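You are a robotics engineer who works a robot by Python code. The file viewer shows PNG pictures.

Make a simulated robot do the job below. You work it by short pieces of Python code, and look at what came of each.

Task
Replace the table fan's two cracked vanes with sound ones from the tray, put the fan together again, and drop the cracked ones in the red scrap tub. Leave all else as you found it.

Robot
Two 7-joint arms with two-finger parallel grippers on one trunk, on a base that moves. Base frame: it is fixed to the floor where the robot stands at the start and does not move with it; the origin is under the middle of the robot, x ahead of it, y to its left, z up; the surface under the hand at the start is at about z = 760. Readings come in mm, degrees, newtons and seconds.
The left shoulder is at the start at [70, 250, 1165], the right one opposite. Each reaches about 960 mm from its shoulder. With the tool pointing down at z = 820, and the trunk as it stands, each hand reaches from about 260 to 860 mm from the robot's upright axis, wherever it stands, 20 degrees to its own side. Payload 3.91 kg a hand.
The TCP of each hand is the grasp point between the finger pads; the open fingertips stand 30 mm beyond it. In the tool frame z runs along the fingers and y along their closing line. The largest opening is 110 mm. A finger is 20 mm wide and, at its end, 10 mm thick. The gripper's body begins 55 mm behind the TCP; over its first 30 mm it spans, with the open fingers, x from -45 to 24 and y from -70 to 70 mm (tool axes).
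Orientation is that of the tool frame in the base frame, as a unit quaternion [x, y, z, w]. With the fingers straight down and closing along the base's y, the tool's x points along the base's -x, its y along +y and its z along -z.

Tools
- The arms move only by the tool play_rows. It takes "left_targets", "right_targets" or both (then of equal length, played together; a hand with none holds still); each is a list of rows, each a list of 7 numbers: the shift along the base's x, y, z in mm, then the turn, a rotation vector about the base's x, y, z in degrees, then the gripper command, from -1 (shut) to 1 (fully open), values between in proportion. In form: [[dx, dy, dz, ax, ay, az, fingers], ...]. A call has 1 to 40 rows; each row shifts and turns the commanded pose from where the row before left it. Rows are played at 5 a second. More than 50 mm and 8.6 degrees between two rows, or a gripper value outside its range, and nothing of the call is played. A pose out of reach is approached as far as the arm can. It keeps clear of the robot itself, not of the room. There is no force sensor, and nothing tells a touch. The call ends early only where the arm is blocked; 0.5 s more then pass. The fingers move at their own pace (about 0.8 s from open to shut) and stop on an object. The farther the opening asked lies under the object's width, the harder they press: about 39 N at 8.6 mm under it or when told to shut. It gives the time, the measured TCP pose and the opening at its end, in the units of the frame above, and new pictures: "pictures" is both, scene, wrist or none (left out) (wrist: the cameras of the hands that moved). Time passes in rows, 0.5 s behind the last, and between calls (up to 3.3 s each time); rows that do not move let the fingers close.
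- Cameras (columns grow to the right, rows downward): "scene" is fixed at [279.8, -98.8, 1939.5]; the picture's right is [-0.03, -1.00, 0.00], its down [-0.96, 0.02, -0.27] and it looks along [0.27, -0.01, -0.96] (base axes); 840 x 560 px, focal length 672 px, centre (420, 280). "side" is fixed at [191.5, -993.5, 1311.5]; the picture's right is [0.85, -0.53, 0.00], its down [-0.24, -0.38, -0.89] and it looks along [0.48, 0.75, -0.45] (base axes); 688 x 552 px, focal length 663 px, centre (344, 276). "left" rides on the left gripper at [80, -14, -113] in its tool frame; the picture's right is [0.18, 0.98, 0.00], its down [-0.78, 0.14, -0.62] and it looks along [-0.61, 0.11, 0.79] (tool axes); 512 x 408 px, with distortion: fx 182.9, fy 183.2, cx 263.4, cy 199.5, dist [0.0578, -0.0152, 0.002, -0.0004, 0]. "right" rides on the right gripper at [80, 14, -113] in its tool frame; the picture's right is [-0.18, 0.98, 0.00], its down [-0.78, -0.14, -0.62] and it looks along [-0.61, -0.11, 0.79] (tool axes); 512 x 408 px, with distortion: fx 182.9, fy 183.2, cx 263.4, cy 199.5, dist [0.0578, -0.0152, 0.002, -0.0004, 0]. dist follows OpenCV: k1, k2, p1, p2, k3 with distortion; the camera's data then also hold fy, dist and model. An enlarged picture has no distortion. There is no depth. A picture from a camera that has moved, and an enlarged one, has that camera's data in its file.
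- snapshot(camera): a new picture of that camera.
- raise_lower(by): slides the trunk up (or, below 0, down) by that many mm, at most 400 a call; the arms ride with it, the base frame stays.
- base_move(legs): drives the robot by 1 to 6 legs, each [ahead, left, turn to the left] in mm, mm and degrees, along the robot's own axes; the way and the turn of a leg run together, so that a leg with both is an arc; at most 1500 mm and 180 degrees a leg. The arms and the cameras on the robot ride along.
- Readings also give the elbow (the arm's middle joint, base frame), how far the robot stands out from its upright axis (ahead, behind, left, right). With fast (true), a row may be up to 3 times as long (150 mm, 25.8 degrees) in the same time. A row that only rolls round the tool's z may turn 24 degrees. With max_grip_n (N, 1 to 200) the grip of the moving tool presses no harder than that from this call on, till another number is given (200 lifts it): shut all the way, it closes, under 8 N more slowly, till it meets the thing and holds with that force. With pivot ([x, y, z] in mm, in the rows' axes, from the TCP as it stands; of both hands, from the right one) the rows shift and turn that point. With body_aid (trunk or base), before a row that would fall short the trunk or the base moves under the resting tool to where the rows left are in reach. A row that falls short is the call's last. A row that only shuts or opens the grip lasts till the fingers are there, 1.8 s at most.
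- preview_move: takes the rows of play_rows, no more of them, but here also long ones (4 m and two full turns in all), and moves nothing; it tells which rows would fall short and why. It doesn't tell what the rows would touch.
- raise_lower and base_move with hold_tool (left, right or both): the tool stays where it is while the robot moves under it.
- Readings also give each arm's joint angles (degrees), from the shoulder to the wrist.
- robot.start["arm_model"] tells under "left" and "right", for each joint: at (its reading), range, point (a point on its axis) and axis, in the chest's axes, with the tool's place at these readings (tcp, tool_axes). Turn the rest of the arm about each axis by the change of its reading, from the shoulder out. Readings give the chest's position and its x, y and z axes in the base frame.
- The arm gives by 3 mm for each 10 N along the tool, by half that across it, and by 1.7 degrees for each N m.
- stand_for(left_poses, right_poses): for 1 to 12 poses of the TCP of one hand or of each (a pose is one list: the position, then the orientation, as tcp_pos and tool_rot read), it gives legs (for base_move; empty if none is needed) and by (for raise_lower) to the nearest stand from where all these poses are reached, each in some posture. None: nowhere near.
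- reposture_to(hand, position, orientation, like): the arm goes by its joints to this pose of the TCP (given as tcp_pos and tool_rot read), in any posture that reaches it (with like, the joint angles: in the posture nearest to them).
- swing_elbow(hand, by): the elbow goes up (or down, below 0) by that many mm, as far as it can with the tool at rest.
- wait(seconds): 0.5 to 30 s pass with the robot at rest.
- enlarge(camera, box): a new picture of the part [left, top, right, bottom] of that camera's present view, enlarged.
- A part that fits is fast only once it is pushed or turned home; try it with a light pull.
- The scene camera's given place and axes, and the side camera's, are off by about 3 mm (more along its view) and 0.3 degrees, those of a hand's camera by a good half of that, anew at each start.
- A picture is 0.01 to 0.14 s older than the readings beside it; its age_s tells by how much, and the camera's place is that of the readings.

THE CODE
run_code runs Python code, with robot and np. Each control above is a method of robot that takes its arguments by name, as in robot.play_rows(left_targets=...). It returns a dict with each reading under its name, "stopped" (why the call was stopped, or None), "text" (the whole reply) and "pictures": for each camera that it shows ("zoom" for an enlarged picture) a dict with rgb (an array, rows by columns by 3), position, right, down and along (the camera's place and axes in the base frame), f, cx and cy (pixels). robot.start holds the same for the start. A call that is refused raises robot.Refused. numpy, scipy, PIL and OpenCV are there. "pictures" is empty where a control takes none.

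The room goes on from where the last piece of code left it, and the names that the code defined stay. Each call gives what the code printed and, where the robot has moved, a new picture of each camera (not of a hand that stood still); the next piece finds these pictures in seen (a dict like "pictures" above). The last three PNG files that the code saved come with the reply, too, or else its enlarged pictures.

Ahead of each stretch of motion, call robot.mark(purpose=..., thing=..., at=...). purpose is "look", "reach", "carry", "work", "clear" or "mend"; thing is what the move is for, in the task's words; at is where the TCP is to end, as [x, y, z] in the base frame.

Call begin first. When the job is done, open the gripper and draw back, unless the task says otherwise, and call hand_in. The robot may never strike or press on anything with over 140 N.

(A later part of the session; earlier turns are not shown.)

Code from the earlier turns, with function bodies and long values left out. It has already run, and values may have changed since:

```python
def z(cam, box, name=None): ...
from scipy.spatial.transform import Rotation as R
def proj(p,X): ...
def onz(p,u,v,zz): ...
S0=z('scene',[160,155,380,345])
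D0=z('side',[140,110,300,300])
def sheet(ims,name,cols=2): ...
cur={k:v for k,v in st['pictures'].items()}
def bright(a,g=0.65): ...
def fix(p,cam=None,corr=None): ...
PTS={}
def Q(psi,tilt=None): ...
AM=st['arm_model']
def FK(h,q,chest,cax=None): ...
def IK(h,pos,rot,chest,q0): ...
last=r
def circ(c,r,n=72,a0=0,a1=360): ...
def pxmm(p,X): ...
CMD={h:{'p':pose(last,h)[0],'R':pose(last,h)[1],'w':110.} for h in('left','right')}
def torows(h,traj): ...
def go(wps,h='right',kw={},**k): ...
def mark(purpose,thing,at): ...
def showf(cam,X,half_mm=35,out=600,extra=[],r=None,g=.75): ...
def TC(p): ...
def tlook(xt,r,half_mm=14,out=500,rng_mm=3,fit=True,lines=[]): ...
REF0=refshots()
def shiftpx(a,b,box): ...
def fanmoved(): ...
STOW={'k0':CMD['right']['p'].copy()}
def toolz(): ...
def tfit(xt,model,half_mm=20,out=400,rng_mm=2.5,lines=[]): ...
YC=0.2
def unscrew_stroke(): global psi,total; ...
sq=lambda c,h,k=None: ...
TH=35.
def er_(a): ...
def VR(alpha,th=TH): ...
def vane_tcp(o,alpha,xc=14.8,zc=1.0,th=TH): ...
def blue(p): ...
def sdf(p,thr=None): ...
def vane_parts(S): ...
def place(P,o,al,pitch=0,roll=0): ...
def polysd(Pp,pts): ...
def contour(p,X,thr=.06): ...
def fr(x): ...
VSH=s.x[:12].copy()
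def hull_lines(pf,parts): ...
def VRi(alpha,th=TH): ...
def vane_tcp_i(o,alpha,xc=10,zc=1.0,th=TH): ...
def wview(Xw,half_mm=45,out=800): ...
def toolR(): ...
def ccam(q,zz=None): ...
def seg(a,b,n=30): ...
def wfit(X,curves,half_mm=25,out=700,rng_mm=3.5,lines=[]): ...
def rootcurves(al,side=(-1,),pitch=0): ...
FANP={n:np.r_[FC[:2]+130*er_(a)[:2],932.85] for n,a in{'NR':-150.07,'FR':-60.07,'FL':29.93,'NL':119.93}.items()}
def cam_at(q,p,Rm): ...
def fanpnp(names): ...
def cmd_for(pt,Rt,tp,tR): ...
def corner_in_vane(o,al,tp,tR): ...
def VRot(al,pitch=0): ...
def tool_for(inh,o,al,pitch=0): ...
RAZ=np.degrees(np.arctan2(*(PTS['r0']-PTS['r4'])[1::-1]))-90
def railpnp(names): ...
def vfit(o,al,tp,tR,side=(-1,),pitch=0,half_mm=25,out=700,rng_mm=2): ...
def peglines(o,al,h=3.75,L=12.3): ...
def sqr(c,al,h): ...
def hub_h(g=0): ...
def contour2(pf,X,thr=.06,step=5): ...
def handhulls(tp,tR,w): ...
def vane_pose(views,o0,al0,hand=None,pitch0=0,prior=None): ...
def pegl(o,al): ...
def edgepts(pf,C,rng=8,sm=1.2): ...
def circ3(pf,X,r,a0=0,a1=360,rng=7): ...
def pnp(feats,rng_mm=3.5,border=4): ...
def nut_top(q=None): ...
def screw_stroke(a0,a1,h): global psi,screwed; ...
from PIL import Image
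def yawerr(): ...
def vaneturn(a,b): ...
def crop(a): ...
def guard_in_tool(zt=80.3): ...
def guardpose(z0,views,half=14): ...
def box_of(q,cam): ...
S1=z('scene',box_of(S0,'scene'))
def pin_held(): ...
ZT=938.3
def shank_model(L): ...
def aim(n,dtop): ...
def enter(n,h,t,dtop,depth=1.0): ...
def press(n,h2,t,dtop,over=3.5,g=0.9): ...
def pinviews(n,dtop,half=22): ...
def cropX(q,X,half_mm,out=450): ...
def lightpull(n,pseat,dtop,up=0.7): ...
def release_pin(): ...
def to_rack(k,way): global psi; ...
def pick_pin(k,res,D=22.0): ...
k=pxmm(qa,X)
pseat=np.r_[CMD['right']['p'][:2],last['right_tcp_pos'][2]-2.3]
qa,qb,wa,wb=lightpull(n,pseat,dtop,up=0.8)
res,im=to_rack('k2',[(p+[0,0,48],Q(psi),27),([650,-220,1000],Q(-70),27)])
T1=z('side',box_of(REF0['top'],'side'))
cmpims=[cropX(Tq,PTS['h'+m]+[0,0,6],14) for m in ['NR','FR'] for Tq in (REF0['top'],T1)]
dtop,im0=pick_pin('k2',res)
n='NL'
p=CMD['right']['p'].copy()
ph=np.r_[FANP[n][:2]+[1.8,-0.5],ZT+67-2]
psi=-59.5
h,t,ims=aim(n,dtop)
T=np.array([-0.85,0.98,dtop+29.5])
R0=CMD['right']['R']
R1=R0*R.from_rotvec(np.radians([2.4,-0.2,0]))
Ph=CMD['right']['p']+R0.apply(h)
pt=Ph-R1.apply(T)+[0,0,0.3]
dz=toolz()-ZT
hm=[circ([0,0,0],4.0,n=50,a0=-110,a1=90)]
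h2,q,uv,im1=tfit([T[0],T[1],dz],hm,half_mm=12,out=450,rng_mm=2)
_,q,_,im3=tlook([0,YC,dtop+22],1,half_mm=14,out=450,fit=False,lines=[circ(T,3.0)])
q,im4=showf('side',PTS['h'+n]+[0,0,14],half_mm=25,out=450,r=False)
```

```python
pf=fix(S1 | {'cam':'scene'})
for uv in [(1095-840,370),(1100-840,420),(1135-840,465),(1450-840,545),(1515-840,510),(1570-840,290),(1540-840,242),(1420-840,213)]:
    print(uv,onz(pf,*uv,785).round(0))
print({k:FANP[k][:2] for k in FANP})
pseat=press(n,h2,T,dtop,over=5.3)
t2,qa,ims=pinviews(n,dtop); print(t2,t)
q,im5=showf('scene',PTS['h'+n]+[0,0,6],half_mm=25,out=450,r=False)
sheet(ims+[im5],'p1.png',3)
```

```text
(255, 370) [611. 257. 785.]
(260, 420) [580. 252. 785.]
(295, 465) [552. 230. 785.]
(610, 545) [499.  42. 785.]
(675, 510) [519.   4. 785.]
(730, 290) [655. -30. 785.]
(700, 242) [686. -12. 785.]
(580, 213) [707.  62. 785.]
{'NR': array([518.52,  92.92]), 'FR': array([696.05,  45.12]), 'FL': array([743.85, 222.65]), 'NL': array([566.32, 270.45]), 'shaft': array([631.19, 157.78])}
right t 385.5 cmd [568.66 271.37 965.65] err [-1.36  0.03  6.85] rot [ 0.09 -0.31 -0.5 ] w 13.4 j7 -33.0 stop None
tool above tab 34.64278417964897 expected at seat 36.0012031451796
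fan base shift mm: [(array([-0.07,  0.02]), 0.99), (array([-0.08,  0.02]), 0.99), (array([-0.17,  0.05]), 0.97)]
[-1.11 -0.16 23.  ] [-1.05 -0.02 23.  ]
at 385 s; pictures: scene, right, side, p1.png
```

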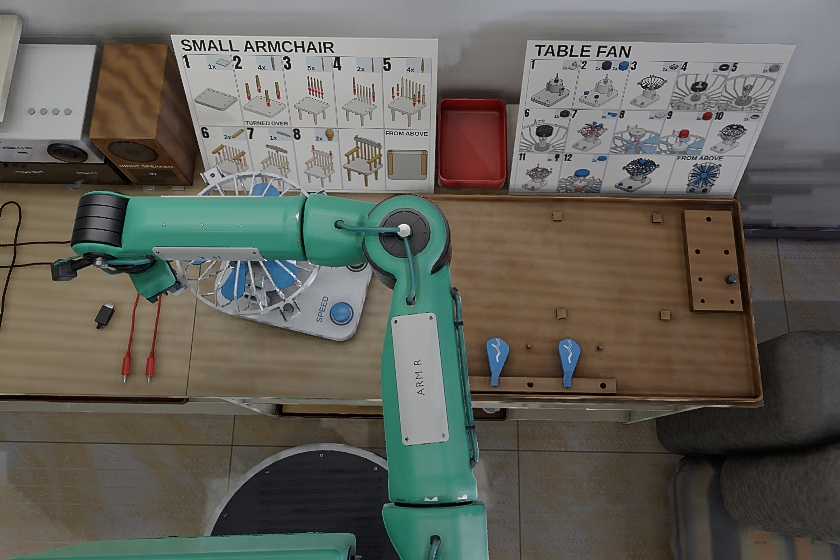

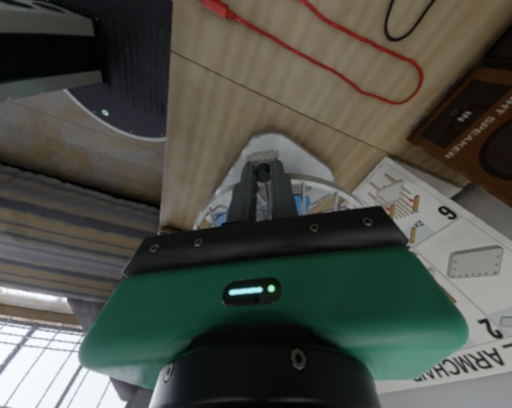

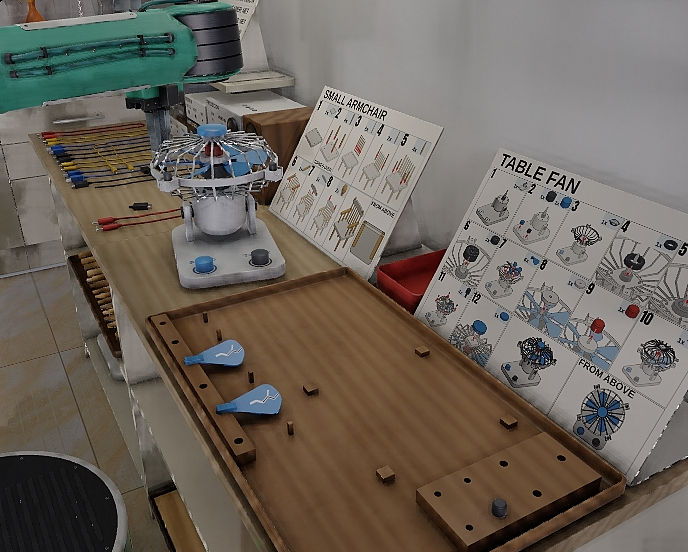

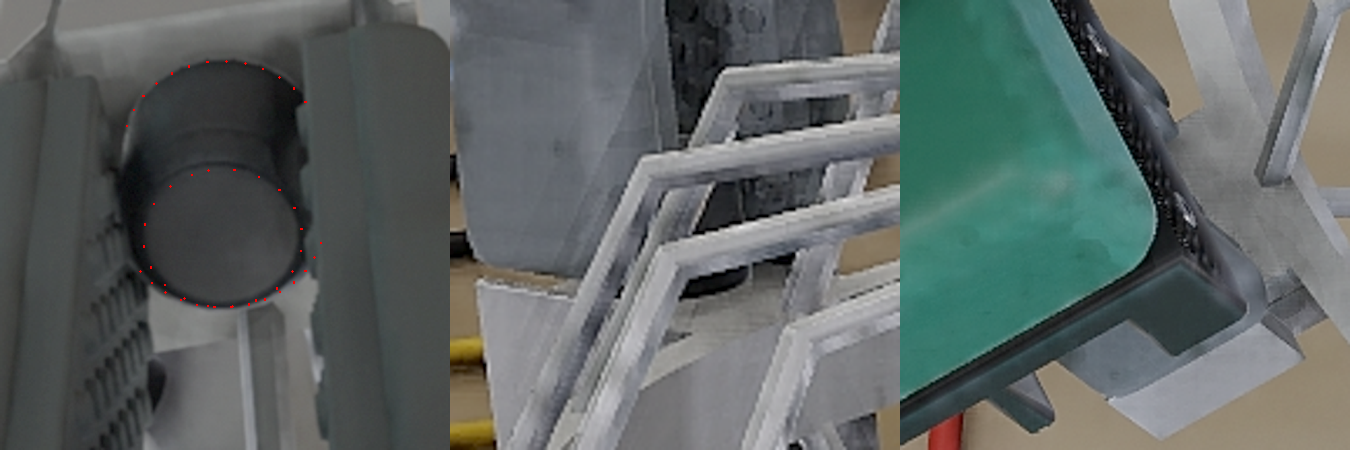

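```python
T1=z('side',box_of(REF0['top'],'side')); T1['cam']='side'; X=PTS['h'+n]+[0,0,6]
D1=z('side',box_of(D0,'side')); D1['cam']='side'
sheet([cropX(REF0['top'],X,16),cropX(T1,X,16),cropX(D0,X,16),cropX(D1,X,16)],'c1.png',4)
```

```text
at 385 s; pictures: c1.png
```

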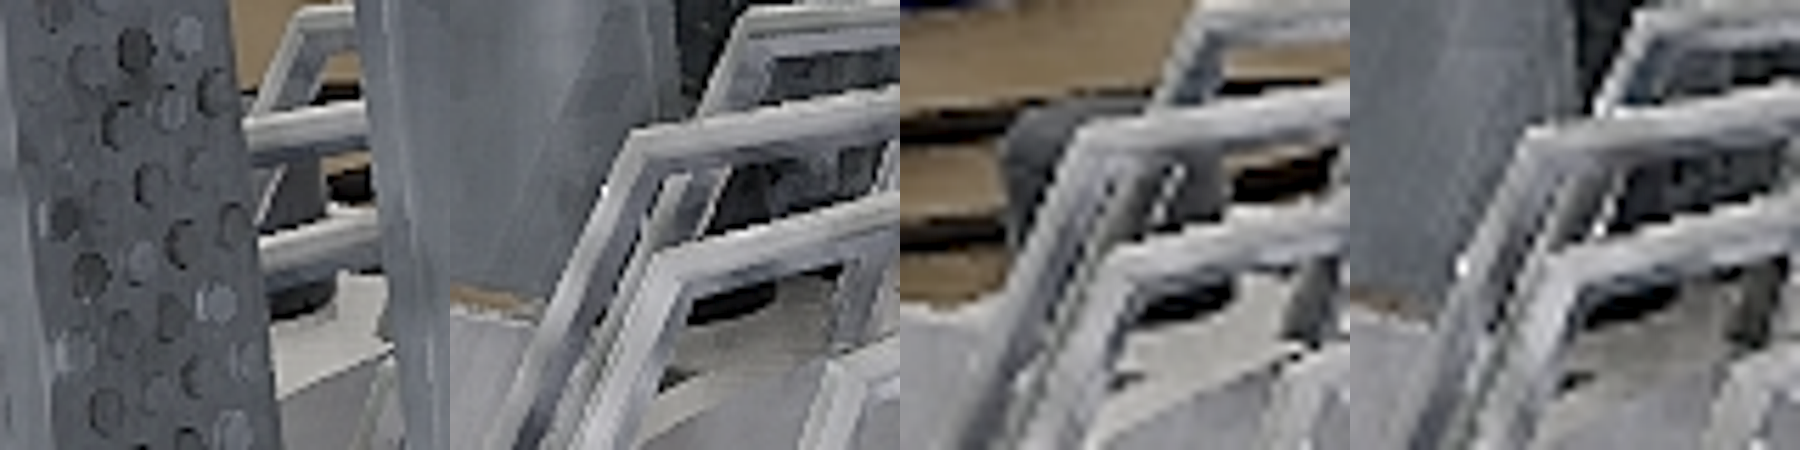

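```python
pseat=np.r_[CMD['right']['p'][:2],last['right_tcp_pos'][2]-2.3]
qa,qb,wa,wb=lightpull(n,pseat,dtop,up=0.8); k=pxmm(qa,X)
for nm,bx in {'finger':(10,150,150,300),'pin':(225,262,305,305)}.items():
    s_,c=shiftpx(qa,qb,bx); print(nm,(s_/k*[1,-1]).round(2),c)
sheet([Image.fromarray(a['rgb']) for a in (qa,qb)],'c1.png',2)
```

```text
right t 386.0 cmd [568.66 271.37 971.  ] err [-1.26  0.03  1.6 ] rot [ 0.15 -0.21 -0.5 ] w 13.4 j7 -33.0 stop None
tool rose 0.0496596241066527
finger [ 0.01 -0.03] 0.94
pin [-0.   -0.08] 0.93
at 386 s; pictures: scene, side, c1.png
```

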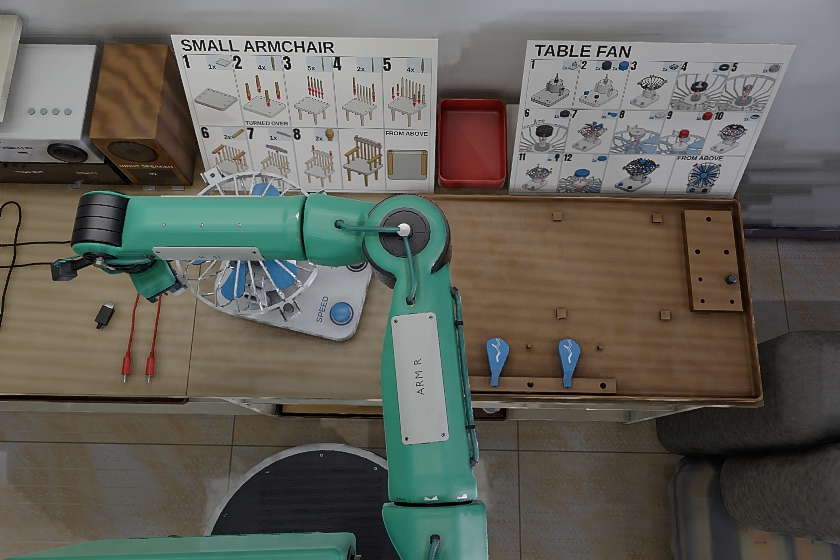

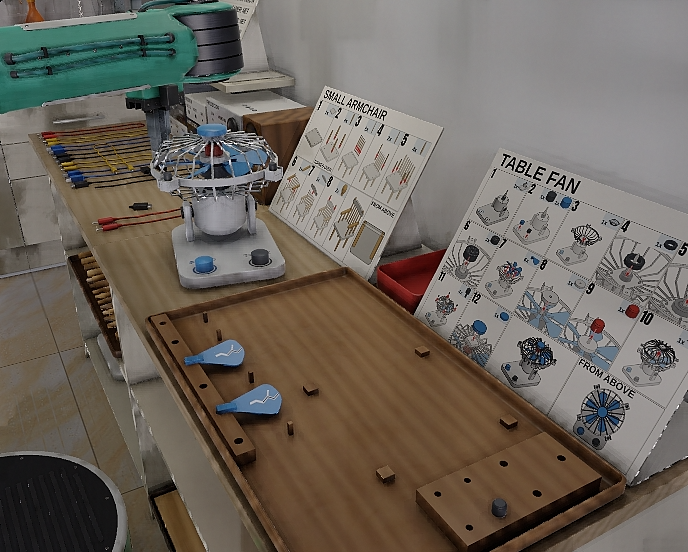

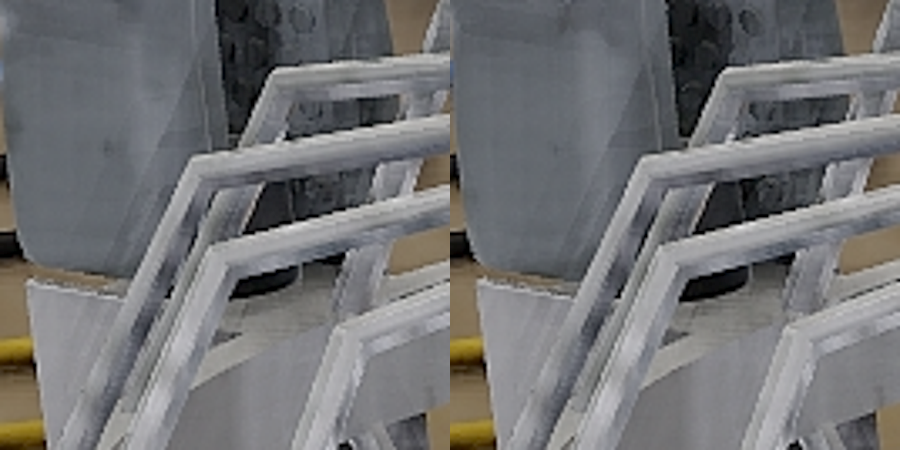

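```python
p=release_pin()
res,im=to_rack('k3',[(p+[-3,0,70],Q(psi),27),([525,150,1050],Q(-64),27),([540,-170,1030],Q(-76),27)])
dtop,im0=pick_pin('k3',res); print(dtop)
n='FL'; p=CMD['right']['p'].copy()
ph=np.r_[FANP[n][:2]+[1.3,-0.8],ZT+67-2]
mark('carry','guard pin: into the far left tab',ph-[0,0,33])
go([(p+[0,0,50],Q(psi)),([670,-150,1060],Q(-25)),([735,140,1070],Q(20)),(ph+[0,-6,40],Q(30)),(ph,Q(30.5))],acc=12,vend=8,blend=35); psi=30.5
h,t,ims=aim(n,dtop)
q,im4=showf('side',PTS['h'+n]+[0,0,20],half_mm=35,out=450,r=False)
sheet([im0.resize((450,450))]+ims+[im4],'p1.png',3)
```

```text
right t 393.6 cmd [ 591.02 -661.08  843.4 ] err [ 0.38 -1.42  3.9 ] rot [ 0.08 -0.4  -0.5 ] w 27.3 j7 -115.9 stop None
pk3 predicted [ 0.9   0.3  51.72] seen [ 2.4  -1.72 51.72] off [-1.57 -0.71  3.72]
right t 394.7 cmd [ 589.66 -659.44  813.99] err [-0.26 -1.96  3.61] rot [ 0.24 -0.4  -0.5 ] w 27.3 j7 -116.6 stop None
before closing [-0.46 -0.58 21.7 ] dz 21.704715235953586
right t 396.1 cmd [ 588.95 -659.77  814.2 ] err [-0.25 -0.33  2.1 ] rot [ 0.   -0.32 -0.42] w 13.5 j7 -116.6 stop None
21.074840613100946
right t 402.7 cmd [ 745.15  221.85 1003.3 ] err [-0.75 -0.65  2.9 ] rot [ 0.27  0.31 -0.48] w 13.4 j7 -151.6 stop None
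hole [-1.38  0.16 68.23] pred [-1.26  1.18 68.23] pin [ 0.73  0.18 21.07] dz 68.23000384487455 rot [0.26 0.21 0.03]
at 403 s; pictures: scene, right, side, p1.png
```

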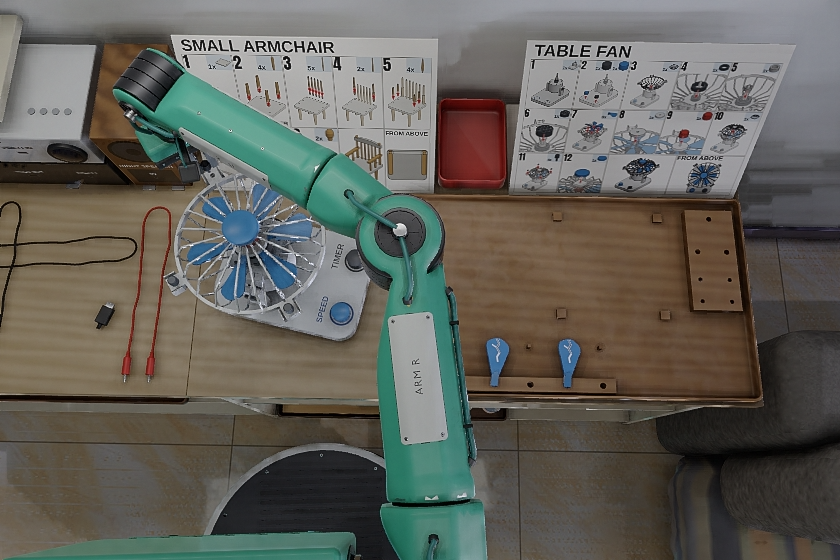

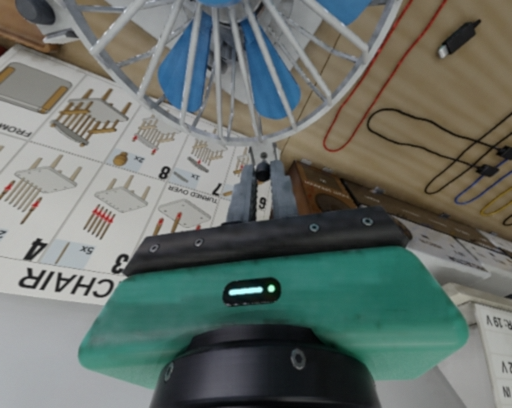

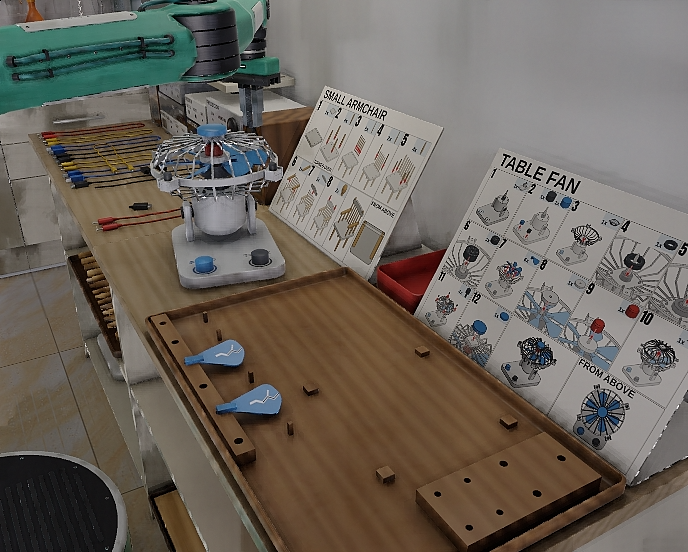

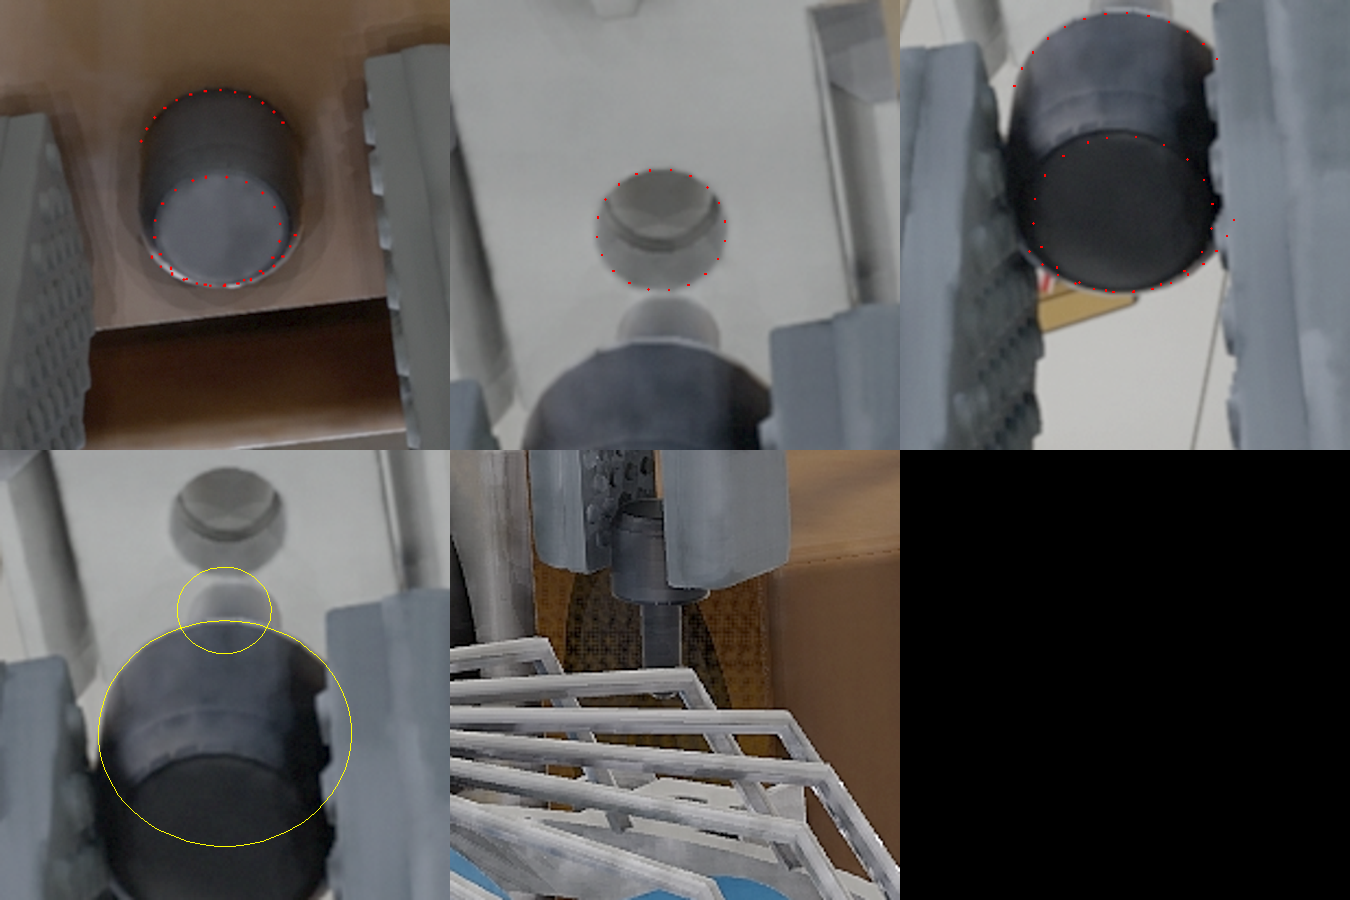

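```python
dtop=21.8; t=onz(TC(cur['right']),*proj(TC(cur['right']),t),dtop); print(t)
T=np.array([t[0]+.05,t[1]+.58,dtop+29.5]); R0=CMD['right']['R']; R1=R0*R.from_rotvec(np.radians([1.3,0,0]))
Ph=CMD['right']['p']+R0.apply(h)
pt=Ph-R1.apply(T)+[0,0,0.3]
go([(pt+[0,0,7],R1),(pt,R1)],acc=4,blend=2)
dz=toolz()-ZT
h2,q,uv,im1=tfit([T[0],T[1],dz],hm,half_mm=12,out=450,rng_mm=2); print(h2,T)
_,q,_,im3=tlook([0,YC,dtop+22],1,half_mm=14,out=450,fit=False,lines=[circ(T,3.0)])
q,im4=showf('side',PTS['h'+n]+[0,0,14],half_mm=25,out=450,r=False)
sheet([im1,im3,im4],'p1.png',3)
```

```text
[ 0.3   0.11 21.8 ]
right t 403.9 cmd [746.32 223.27 986.67] err [-0.72 -0.47  3.13] rot [ 0.08  0.13 -0.48] w 13.4 j7 -151.3 stop None
[ 0.62  1.08 51.66] [ 0.35  0.69 51.3 ]
at 404 s; pictures: scene, right, side, p1.png
```

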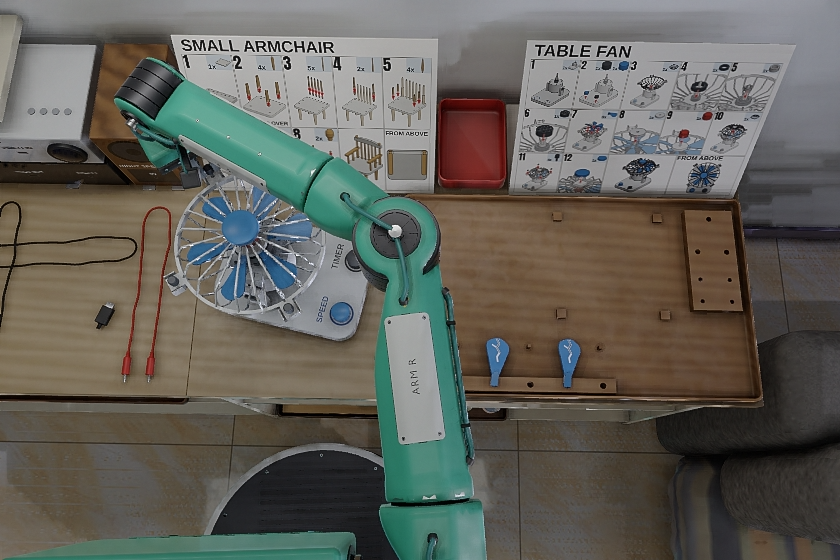

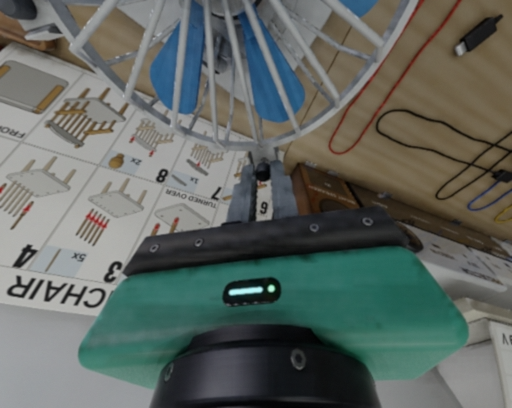

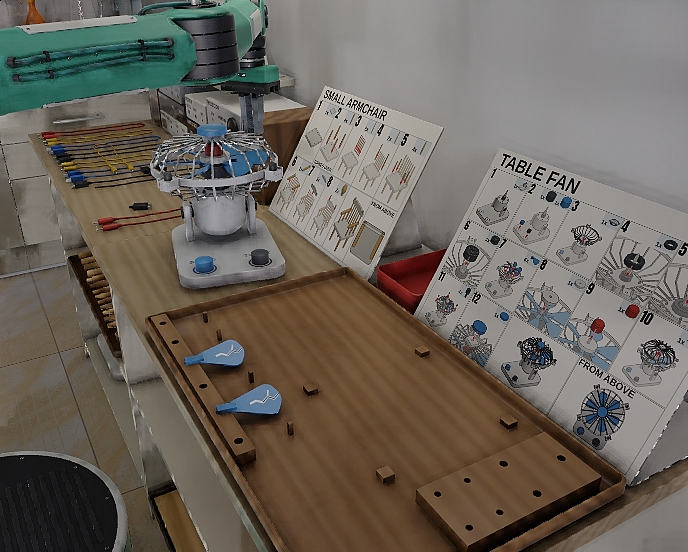

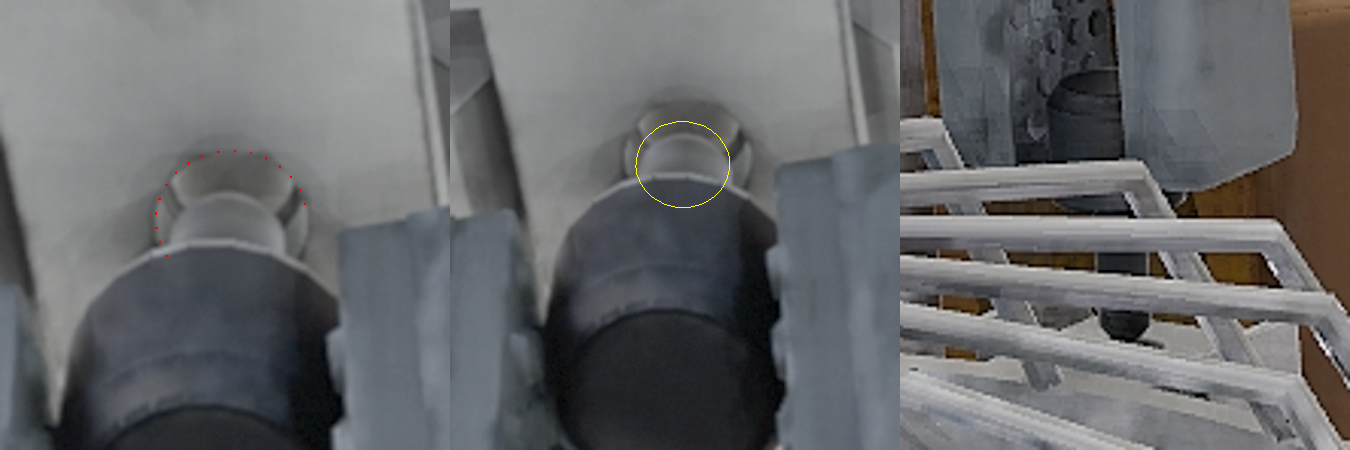

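```python
pseat=press(n,h2,T,dtop,over=5.5)
t2,qa,ims=pinviews(n,dtop); print(t2,t)
T1=z('side',box_of(REF0['top'],'side')); T1['cam']='side'; X=PTS['h'+n]+[0,0,6]
sheet([ims[0],cropX(REF0['top'],X,16),cropX(T1,X,16)],'p1.png',3)
```

```text
right t 405.6 cmd [745.93 223.45 964.31] err [ 0.07 -0.75  7.69] rot [ 0.11  0.02 -0.48] w 13.4 j7 -151.1 stop None
tool above tab 34.446642368343305 expected at seat 34.8
fan base shift mm: [(array([0.01, 0.02]), 0.98), (array([-0.02, -0.01]), 0.99), (array([-0.19,  0.01]), 0.97)]
[ 0.23  0.08 21.8 ] [ 0.3   0.11 21.8 ]
at 406 s; pictures: scene, right, side, p1.png
```

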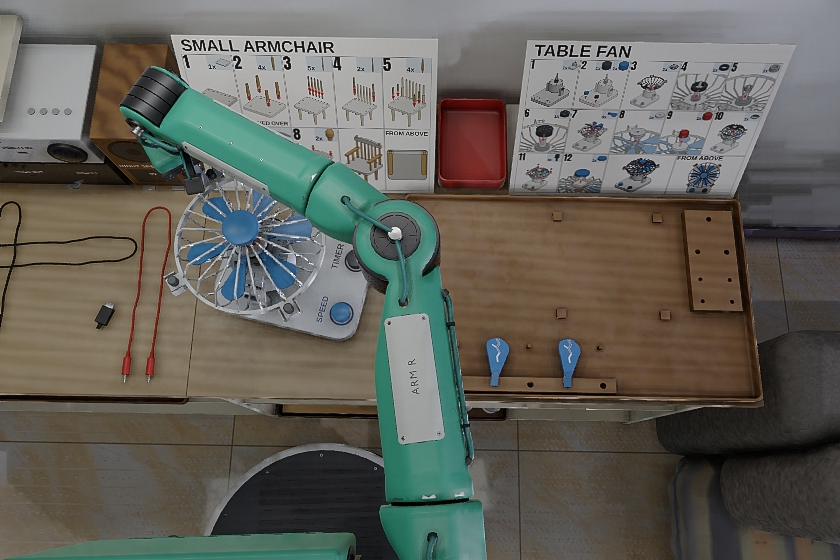

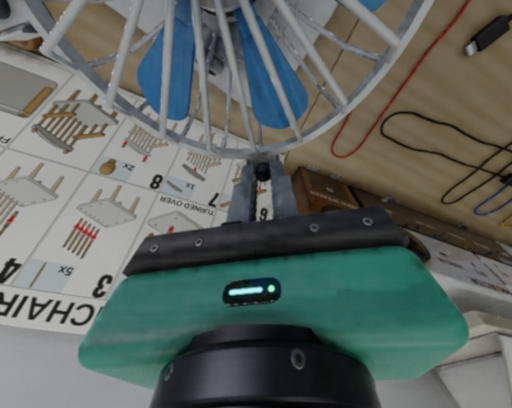

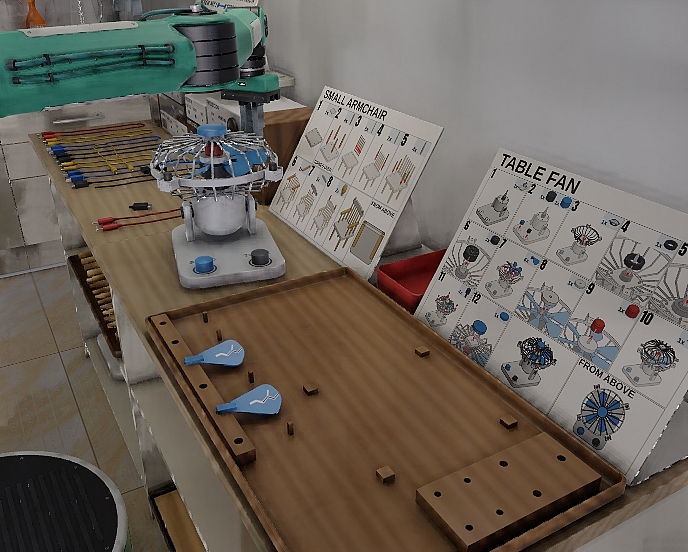

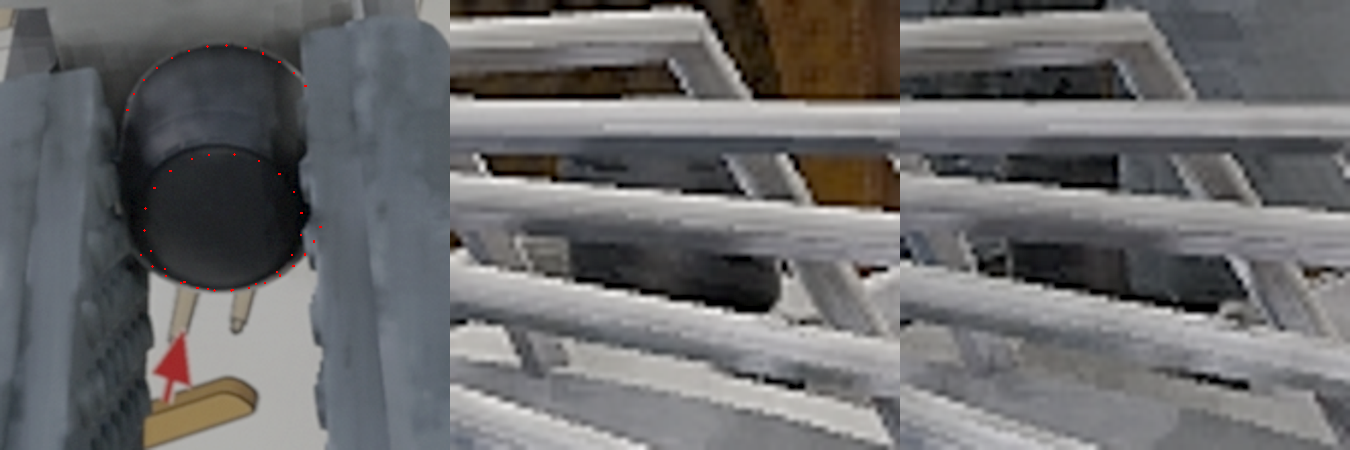

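```python
pseat=np.r_[CMD['right']['p'][:2],last['right_tcp_pos'][2]-2.8]
qa,qb,wa,wb=lightpull(n,pseat,dtop,up=0.9); fanmoved()
sheet([Image.fromarray(bright(a['rgb'])) for a in (wa,wb)],'c2.png',2)
print({k:PTS[k] for k in PTS if k[0]=='r'}, RAZ); print({k:v for k,v in STOW.items() if k not in('guard','k0','k1','k2','k3')})
```

```text
right t 406.2 cmd [745.93 223.45 970.1 ] err [ 0.17 -0.75  1.9 ] rot [ 0.11  0.02 -0.48] w 13.4 j7 -151.0 stop None
tool rose -0.5189856843911684
fan base shift mm: [(array([0.01, 0.02]), 0.98), (array([-0.02, -0.01]), 0.99), (array([-0.19,  0.01]), 0.96)]
{'r0': array([ 421.64, -106.66,  782.16]), 'r2': array([ 416.3 , -230.65,  782.16]), 'r3': array([ 413.63, -292.7 ,  782.13]), 'r4': array([ 411.01, -354.66,  782.19]), 'r1': array([ 418.97, -168.65,  782.16])} -2.4546791670163657
{'nut': (array([ 586.  , -150.  ,  796.51]), Rotation.from_matrix(array([[-1.,  0.,  0.],
                            [ 0.,  1.,  0.],
                            [ 0.,  0., -1.]]))), 'washer': (array([ 590.6, -245.3,  795. ]), Rotation.from_matrix(array([[-0.5 ,  0.87,  0.  ],
                            [ 0.87,  0.5 ,  0.  ],
                            [ 0.  ,  0.  , -1.  ]])))}
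at 406 s; pictures: scene, side, c2.png
```

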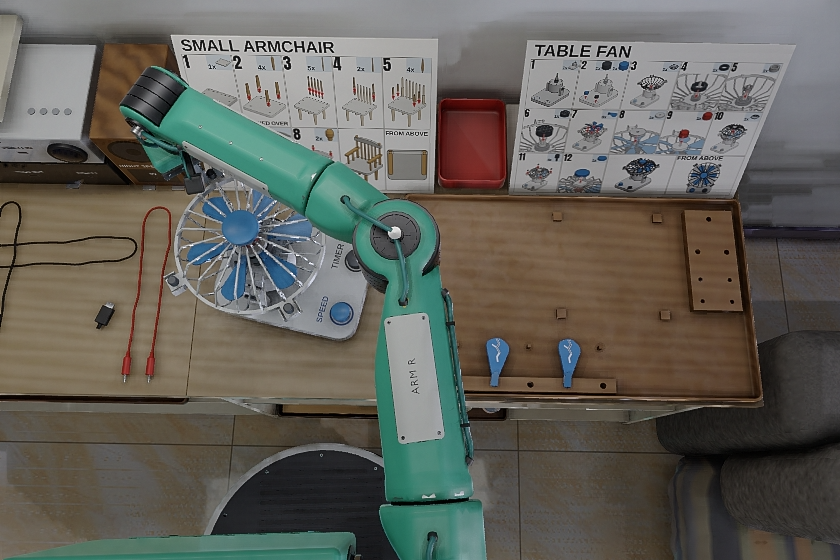

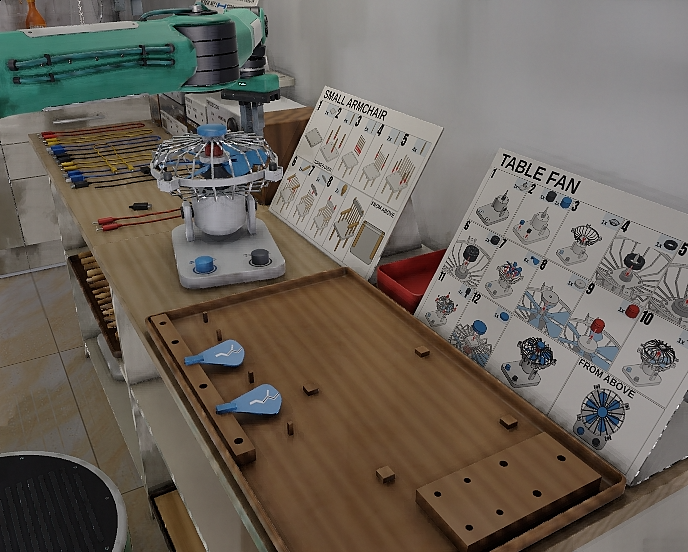

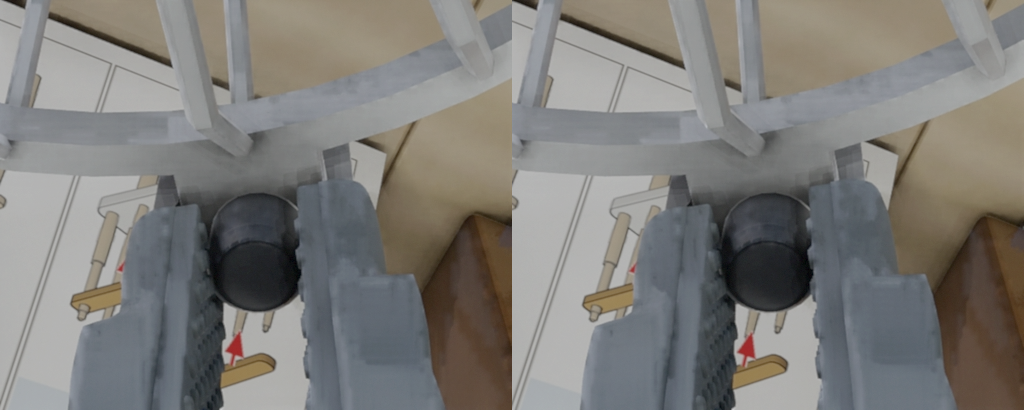

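```python
print(TH,VSH)
for P in vane_parts(VSH): print(np.array(P).min(0).round(1),np.array(P).max(0).round(1))
VP={}; allims=[]
for r in ['r2','r4']:
    o0=PTS[r]-5*er_(RAZ); X=o0+45*er_(RAZ)
    views=[fix(showf(c,X,half_mm=65,out=450,r=False,g=1.0)[0]) for c in ('scene','side')]
    x,ims=vane_pose(views,o0,RAZ); VP[r]=x; allims+=ims; print(r,x.round(2),o0)
sheet(allims,'v1.png',4)
qt=z('scene',[415,80,535,200],'t1.png'); qs=z('side',[350,215,480,320],'t2.png')
```

```text
35.0 [23.36  2.03  7.14 67.04 10.27 12.36 63.61 20.4   3.05 25.   11.96 19.  ]
[ 19.  -21.2  -6.9] [84.  21.2 13. ]
[ 0. -6.  0.] [25.  6.  6.]
r2 [ 411.99 -229.71  783.14   -8.76    3.31   -0.4 ] [ 411.3  -230.43  782.16]
r4 [ 406.91 -353.76  783.15   -8.75    3.27   -0.52] [ 406.02 -354.44  782.19]
at 406 s; pictures: v1.png, t1.png, t2.png
```

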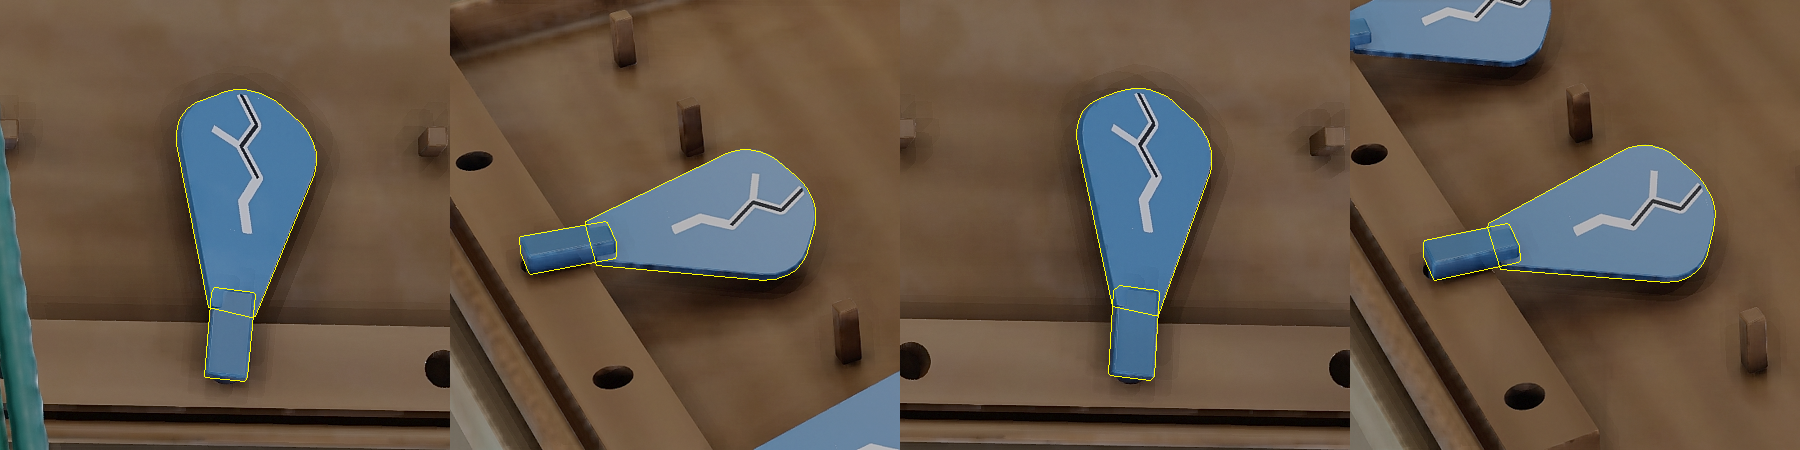

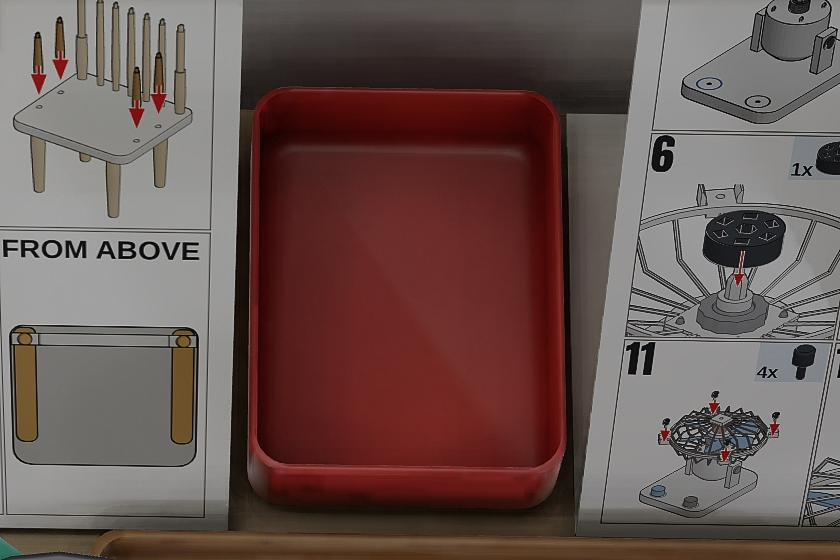

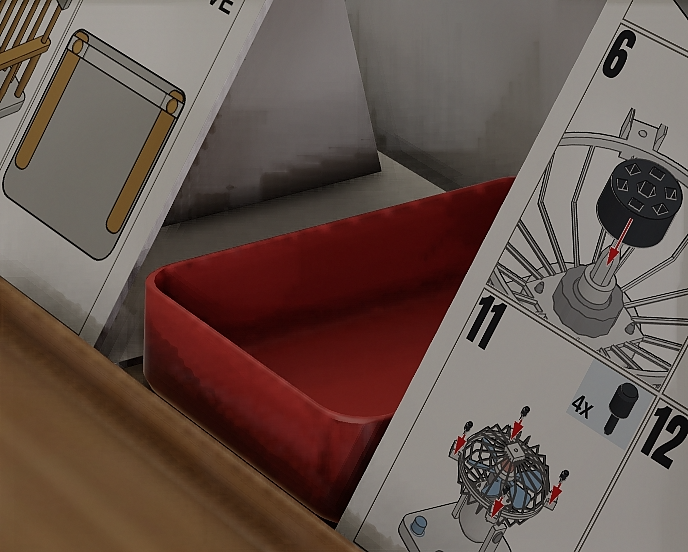

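```python
qt['cam']='scene'; qs['cam']='side'; pt_=fix(qt); ps_=fix(qs)
for zr in (801,):
    print([onz(pt_,*uv,zr).round(0) for uv in [(400,466),(400,89),(251,280),(565,280),(251,440),(565,440)]])
print('side rim',[onz(ps_,*uv,801).round(0) for uv in [(146,282),(350,420),(330,222),(240,362)]])
def vgrip(x,xc=7.0,ztip=783.8):
    o=x[:3]; al=x[3]; c=o+xc*er_(al); return np.r_[c[:2],ztip+30],Q(al)
def tubpose(y,th=30,xr=817,zr=789,al=-2):
    Rm=R.from_rotvec(-np.radians(th)*er_(al+90))*Q(al)
    return np.array([xr,y,zr])-Rm.apply([10,0,30]),Rm
def preview(wps,**k):
    rows=torows('right',[(np.array(w[0],float),w[1],20) for w in wps]); r=robot.preview_move(right_targets=rows); print(r['text'][:700])
g2=vgrip(VP['r2']); g4=vgrip(VP['r4']); tA=tubpose(-188); tB=tubpose(-234); print(g2[0],g4[0],tA[0],tB[0],tA[1].as_matrix().round(2))
p=CMD['right']['p']
up=np.array([0,0,1.])
preview([(p+95*up,Q(30)),([620,-40,1060],Q(10)),(g2[0]+35*up,g2[1]),g2,(g2[0]+50*up,g2[1]),(tA[0]+[-25,0,50],tA[1]),tA,(tA[0]+[-30,0,55],tA[1]),(g4[0]+35*up,g4[1]),g4,(g4[0]+50*up,g4[1]),(tB[0]+[-25,0,50],tB[1]),tB])
ch=np.array(last['chest position']); q0=np.array(last['right_joint angles'])
print(AM['right']['range'])
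for nm,(pp,Rm) in {'r2':g2,'tubA':tA,'r4':g4,'tubB':tB}.items():
    q,e=IK('right',pp,Rm,ch,q0); print(nm,q.round(0),round(e,2),FK('right',q,ch)[2][3].round(0))
```

```text
[array([ 786., -206.,  801.]), array([ 952., -214.,  801.]), array([ 868., -150.,  801.]), array([ 865., -276.,  801.]), array([ 799., -148.,  801.]), array([ 796., -271.,  801.])]
side rim [array([ 787., -158.,  801.]), array([ 785., -269.,  801.]), array([ 866., -154.,  801.]), array([ 779., -221.,  801.])]
[ 418.91 -230.78  813.8 ] [ 413.83 -354.82  813.8 ] [ 810.66 -187.78  819.98] [ 810.66 -233.78  819.98] [[-0.87  0.03  0.5 ]
 [ 0.03  1.   -0.02]
 [-0.5  -0.   -0.87]]
every row is in reach
[[-66.0, 170.0], [-23.0, 147.0], [-147.0, 147.0], [2.0, 144.0], [-164.0, 164.0], [-115.0, 115.0], [-172.0, 172.0]]
r2 [  73.   81. -104.  132. -113.   70. -115.] 0.01 [ 211. -507. 1137.]
tubA [  75.   45.  -94.   80. -121.   52. -130.] 0.0 [ 420. -382. 1090.]
r4 [  75.   94. -104.  123. -106.   65. -139.] 0.0 [ 121. -516. 1164.]
tubB [  75.   48.  -95.   78. -118.   49. -136.] 0.0 [ 405. -399. 1095.]
at 406 s; pictures: scene, side
```

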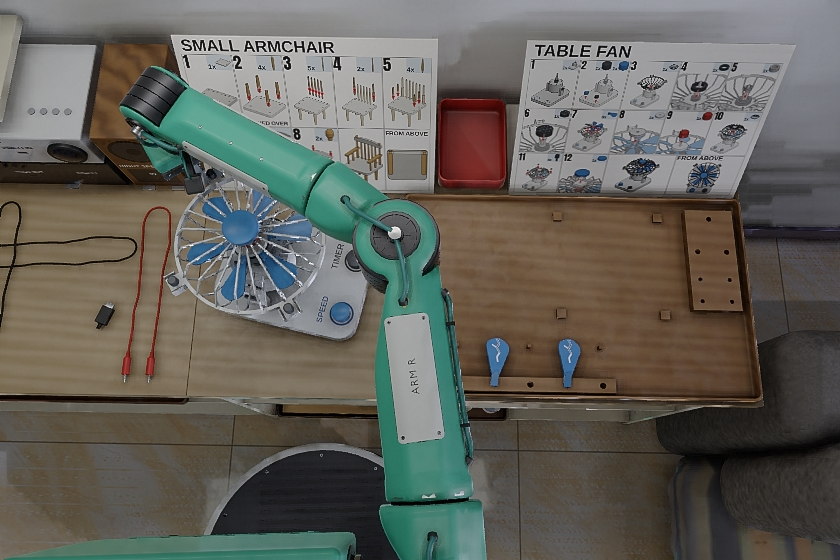

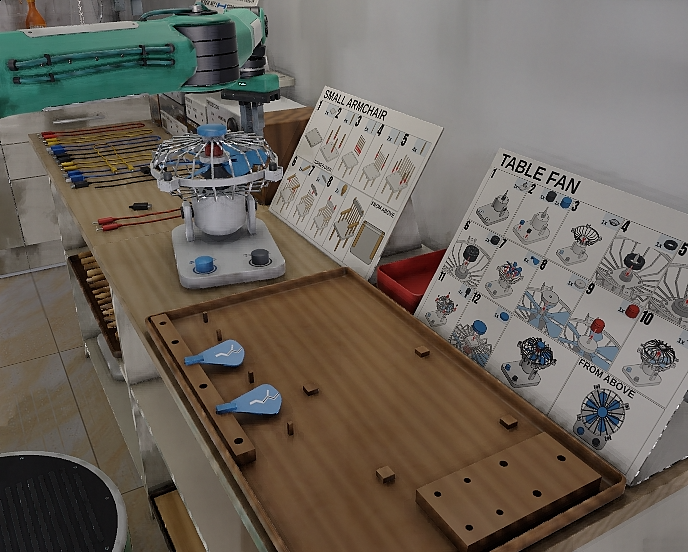

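```python
p=release_pin()
OFFV=np.array([-1.0,0.3,2.5])
def vane_hover(r,way):
    g,Rm=vgrip(VP[r]); ph=g-OFFV+[0,0,22]
    mark('reach','cracked vane',g-OFFV)
    go(way+[(ph+[0,0,45],Rm,24),(ph,Rm,24)],vend=9,blend=45)
def vane_look(r,holes):
    tp,tR,ims=railpnp(holes); x=VP[r]
    o,im=vfit(x[:3],x[3],tp,tR,side=(-1,1),pitch=x[4],half_mm=25,out=500); print('root seen',o,'expected',x[:3])
    return tp,tR,o,ims,im
vane_hover('r2',[(p+[0,0,85],Q(psi),27),([700,80,1065],Q(24),26),([540,-140,990],Q(2),24)]); psi=VP['r2'][3]
tp,tR,o,ims,im=vane_look('r2',['r0','r1','r3'])
sheet([i.resize((500,500)) for i in ims]+[im],'v1.png',4)
S1=z('scene',box_of(S0,'scene')); S1['cam']='scene'
Image.fromarray(np.hstack([S0['rgb'],S1['rgb']])).save('s01.png')
sheet([cropX(Sq,PTS['h'+m]+[0,0,8],18,out=400) for Sq in (S0,S1) for m in ['NR','FR','NL','FL']],'c1.png',4)
```

```text
right t 412.1 cmd [ 419.91 -231.08  833.3 ] err [-1.61 -1.12  3.2 ] rot [ 0.47  0.08 -0.3 ] w 24.6 j7 -116.3 stop None
pnp n 3 res mm [ 0.01  0.   -0.02 -0.   -0.01 -0.  ] tool-cmd [-2.58 -2.4   3.73] rot [ 0.48  0.04 -0.33]
root seen [ 409.64 -229.6   783.14] expected [ 411.99 -229.71  783.14]
at 412 s; pictures: scene, right, side, v1.png, s01.png, c1.png
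```

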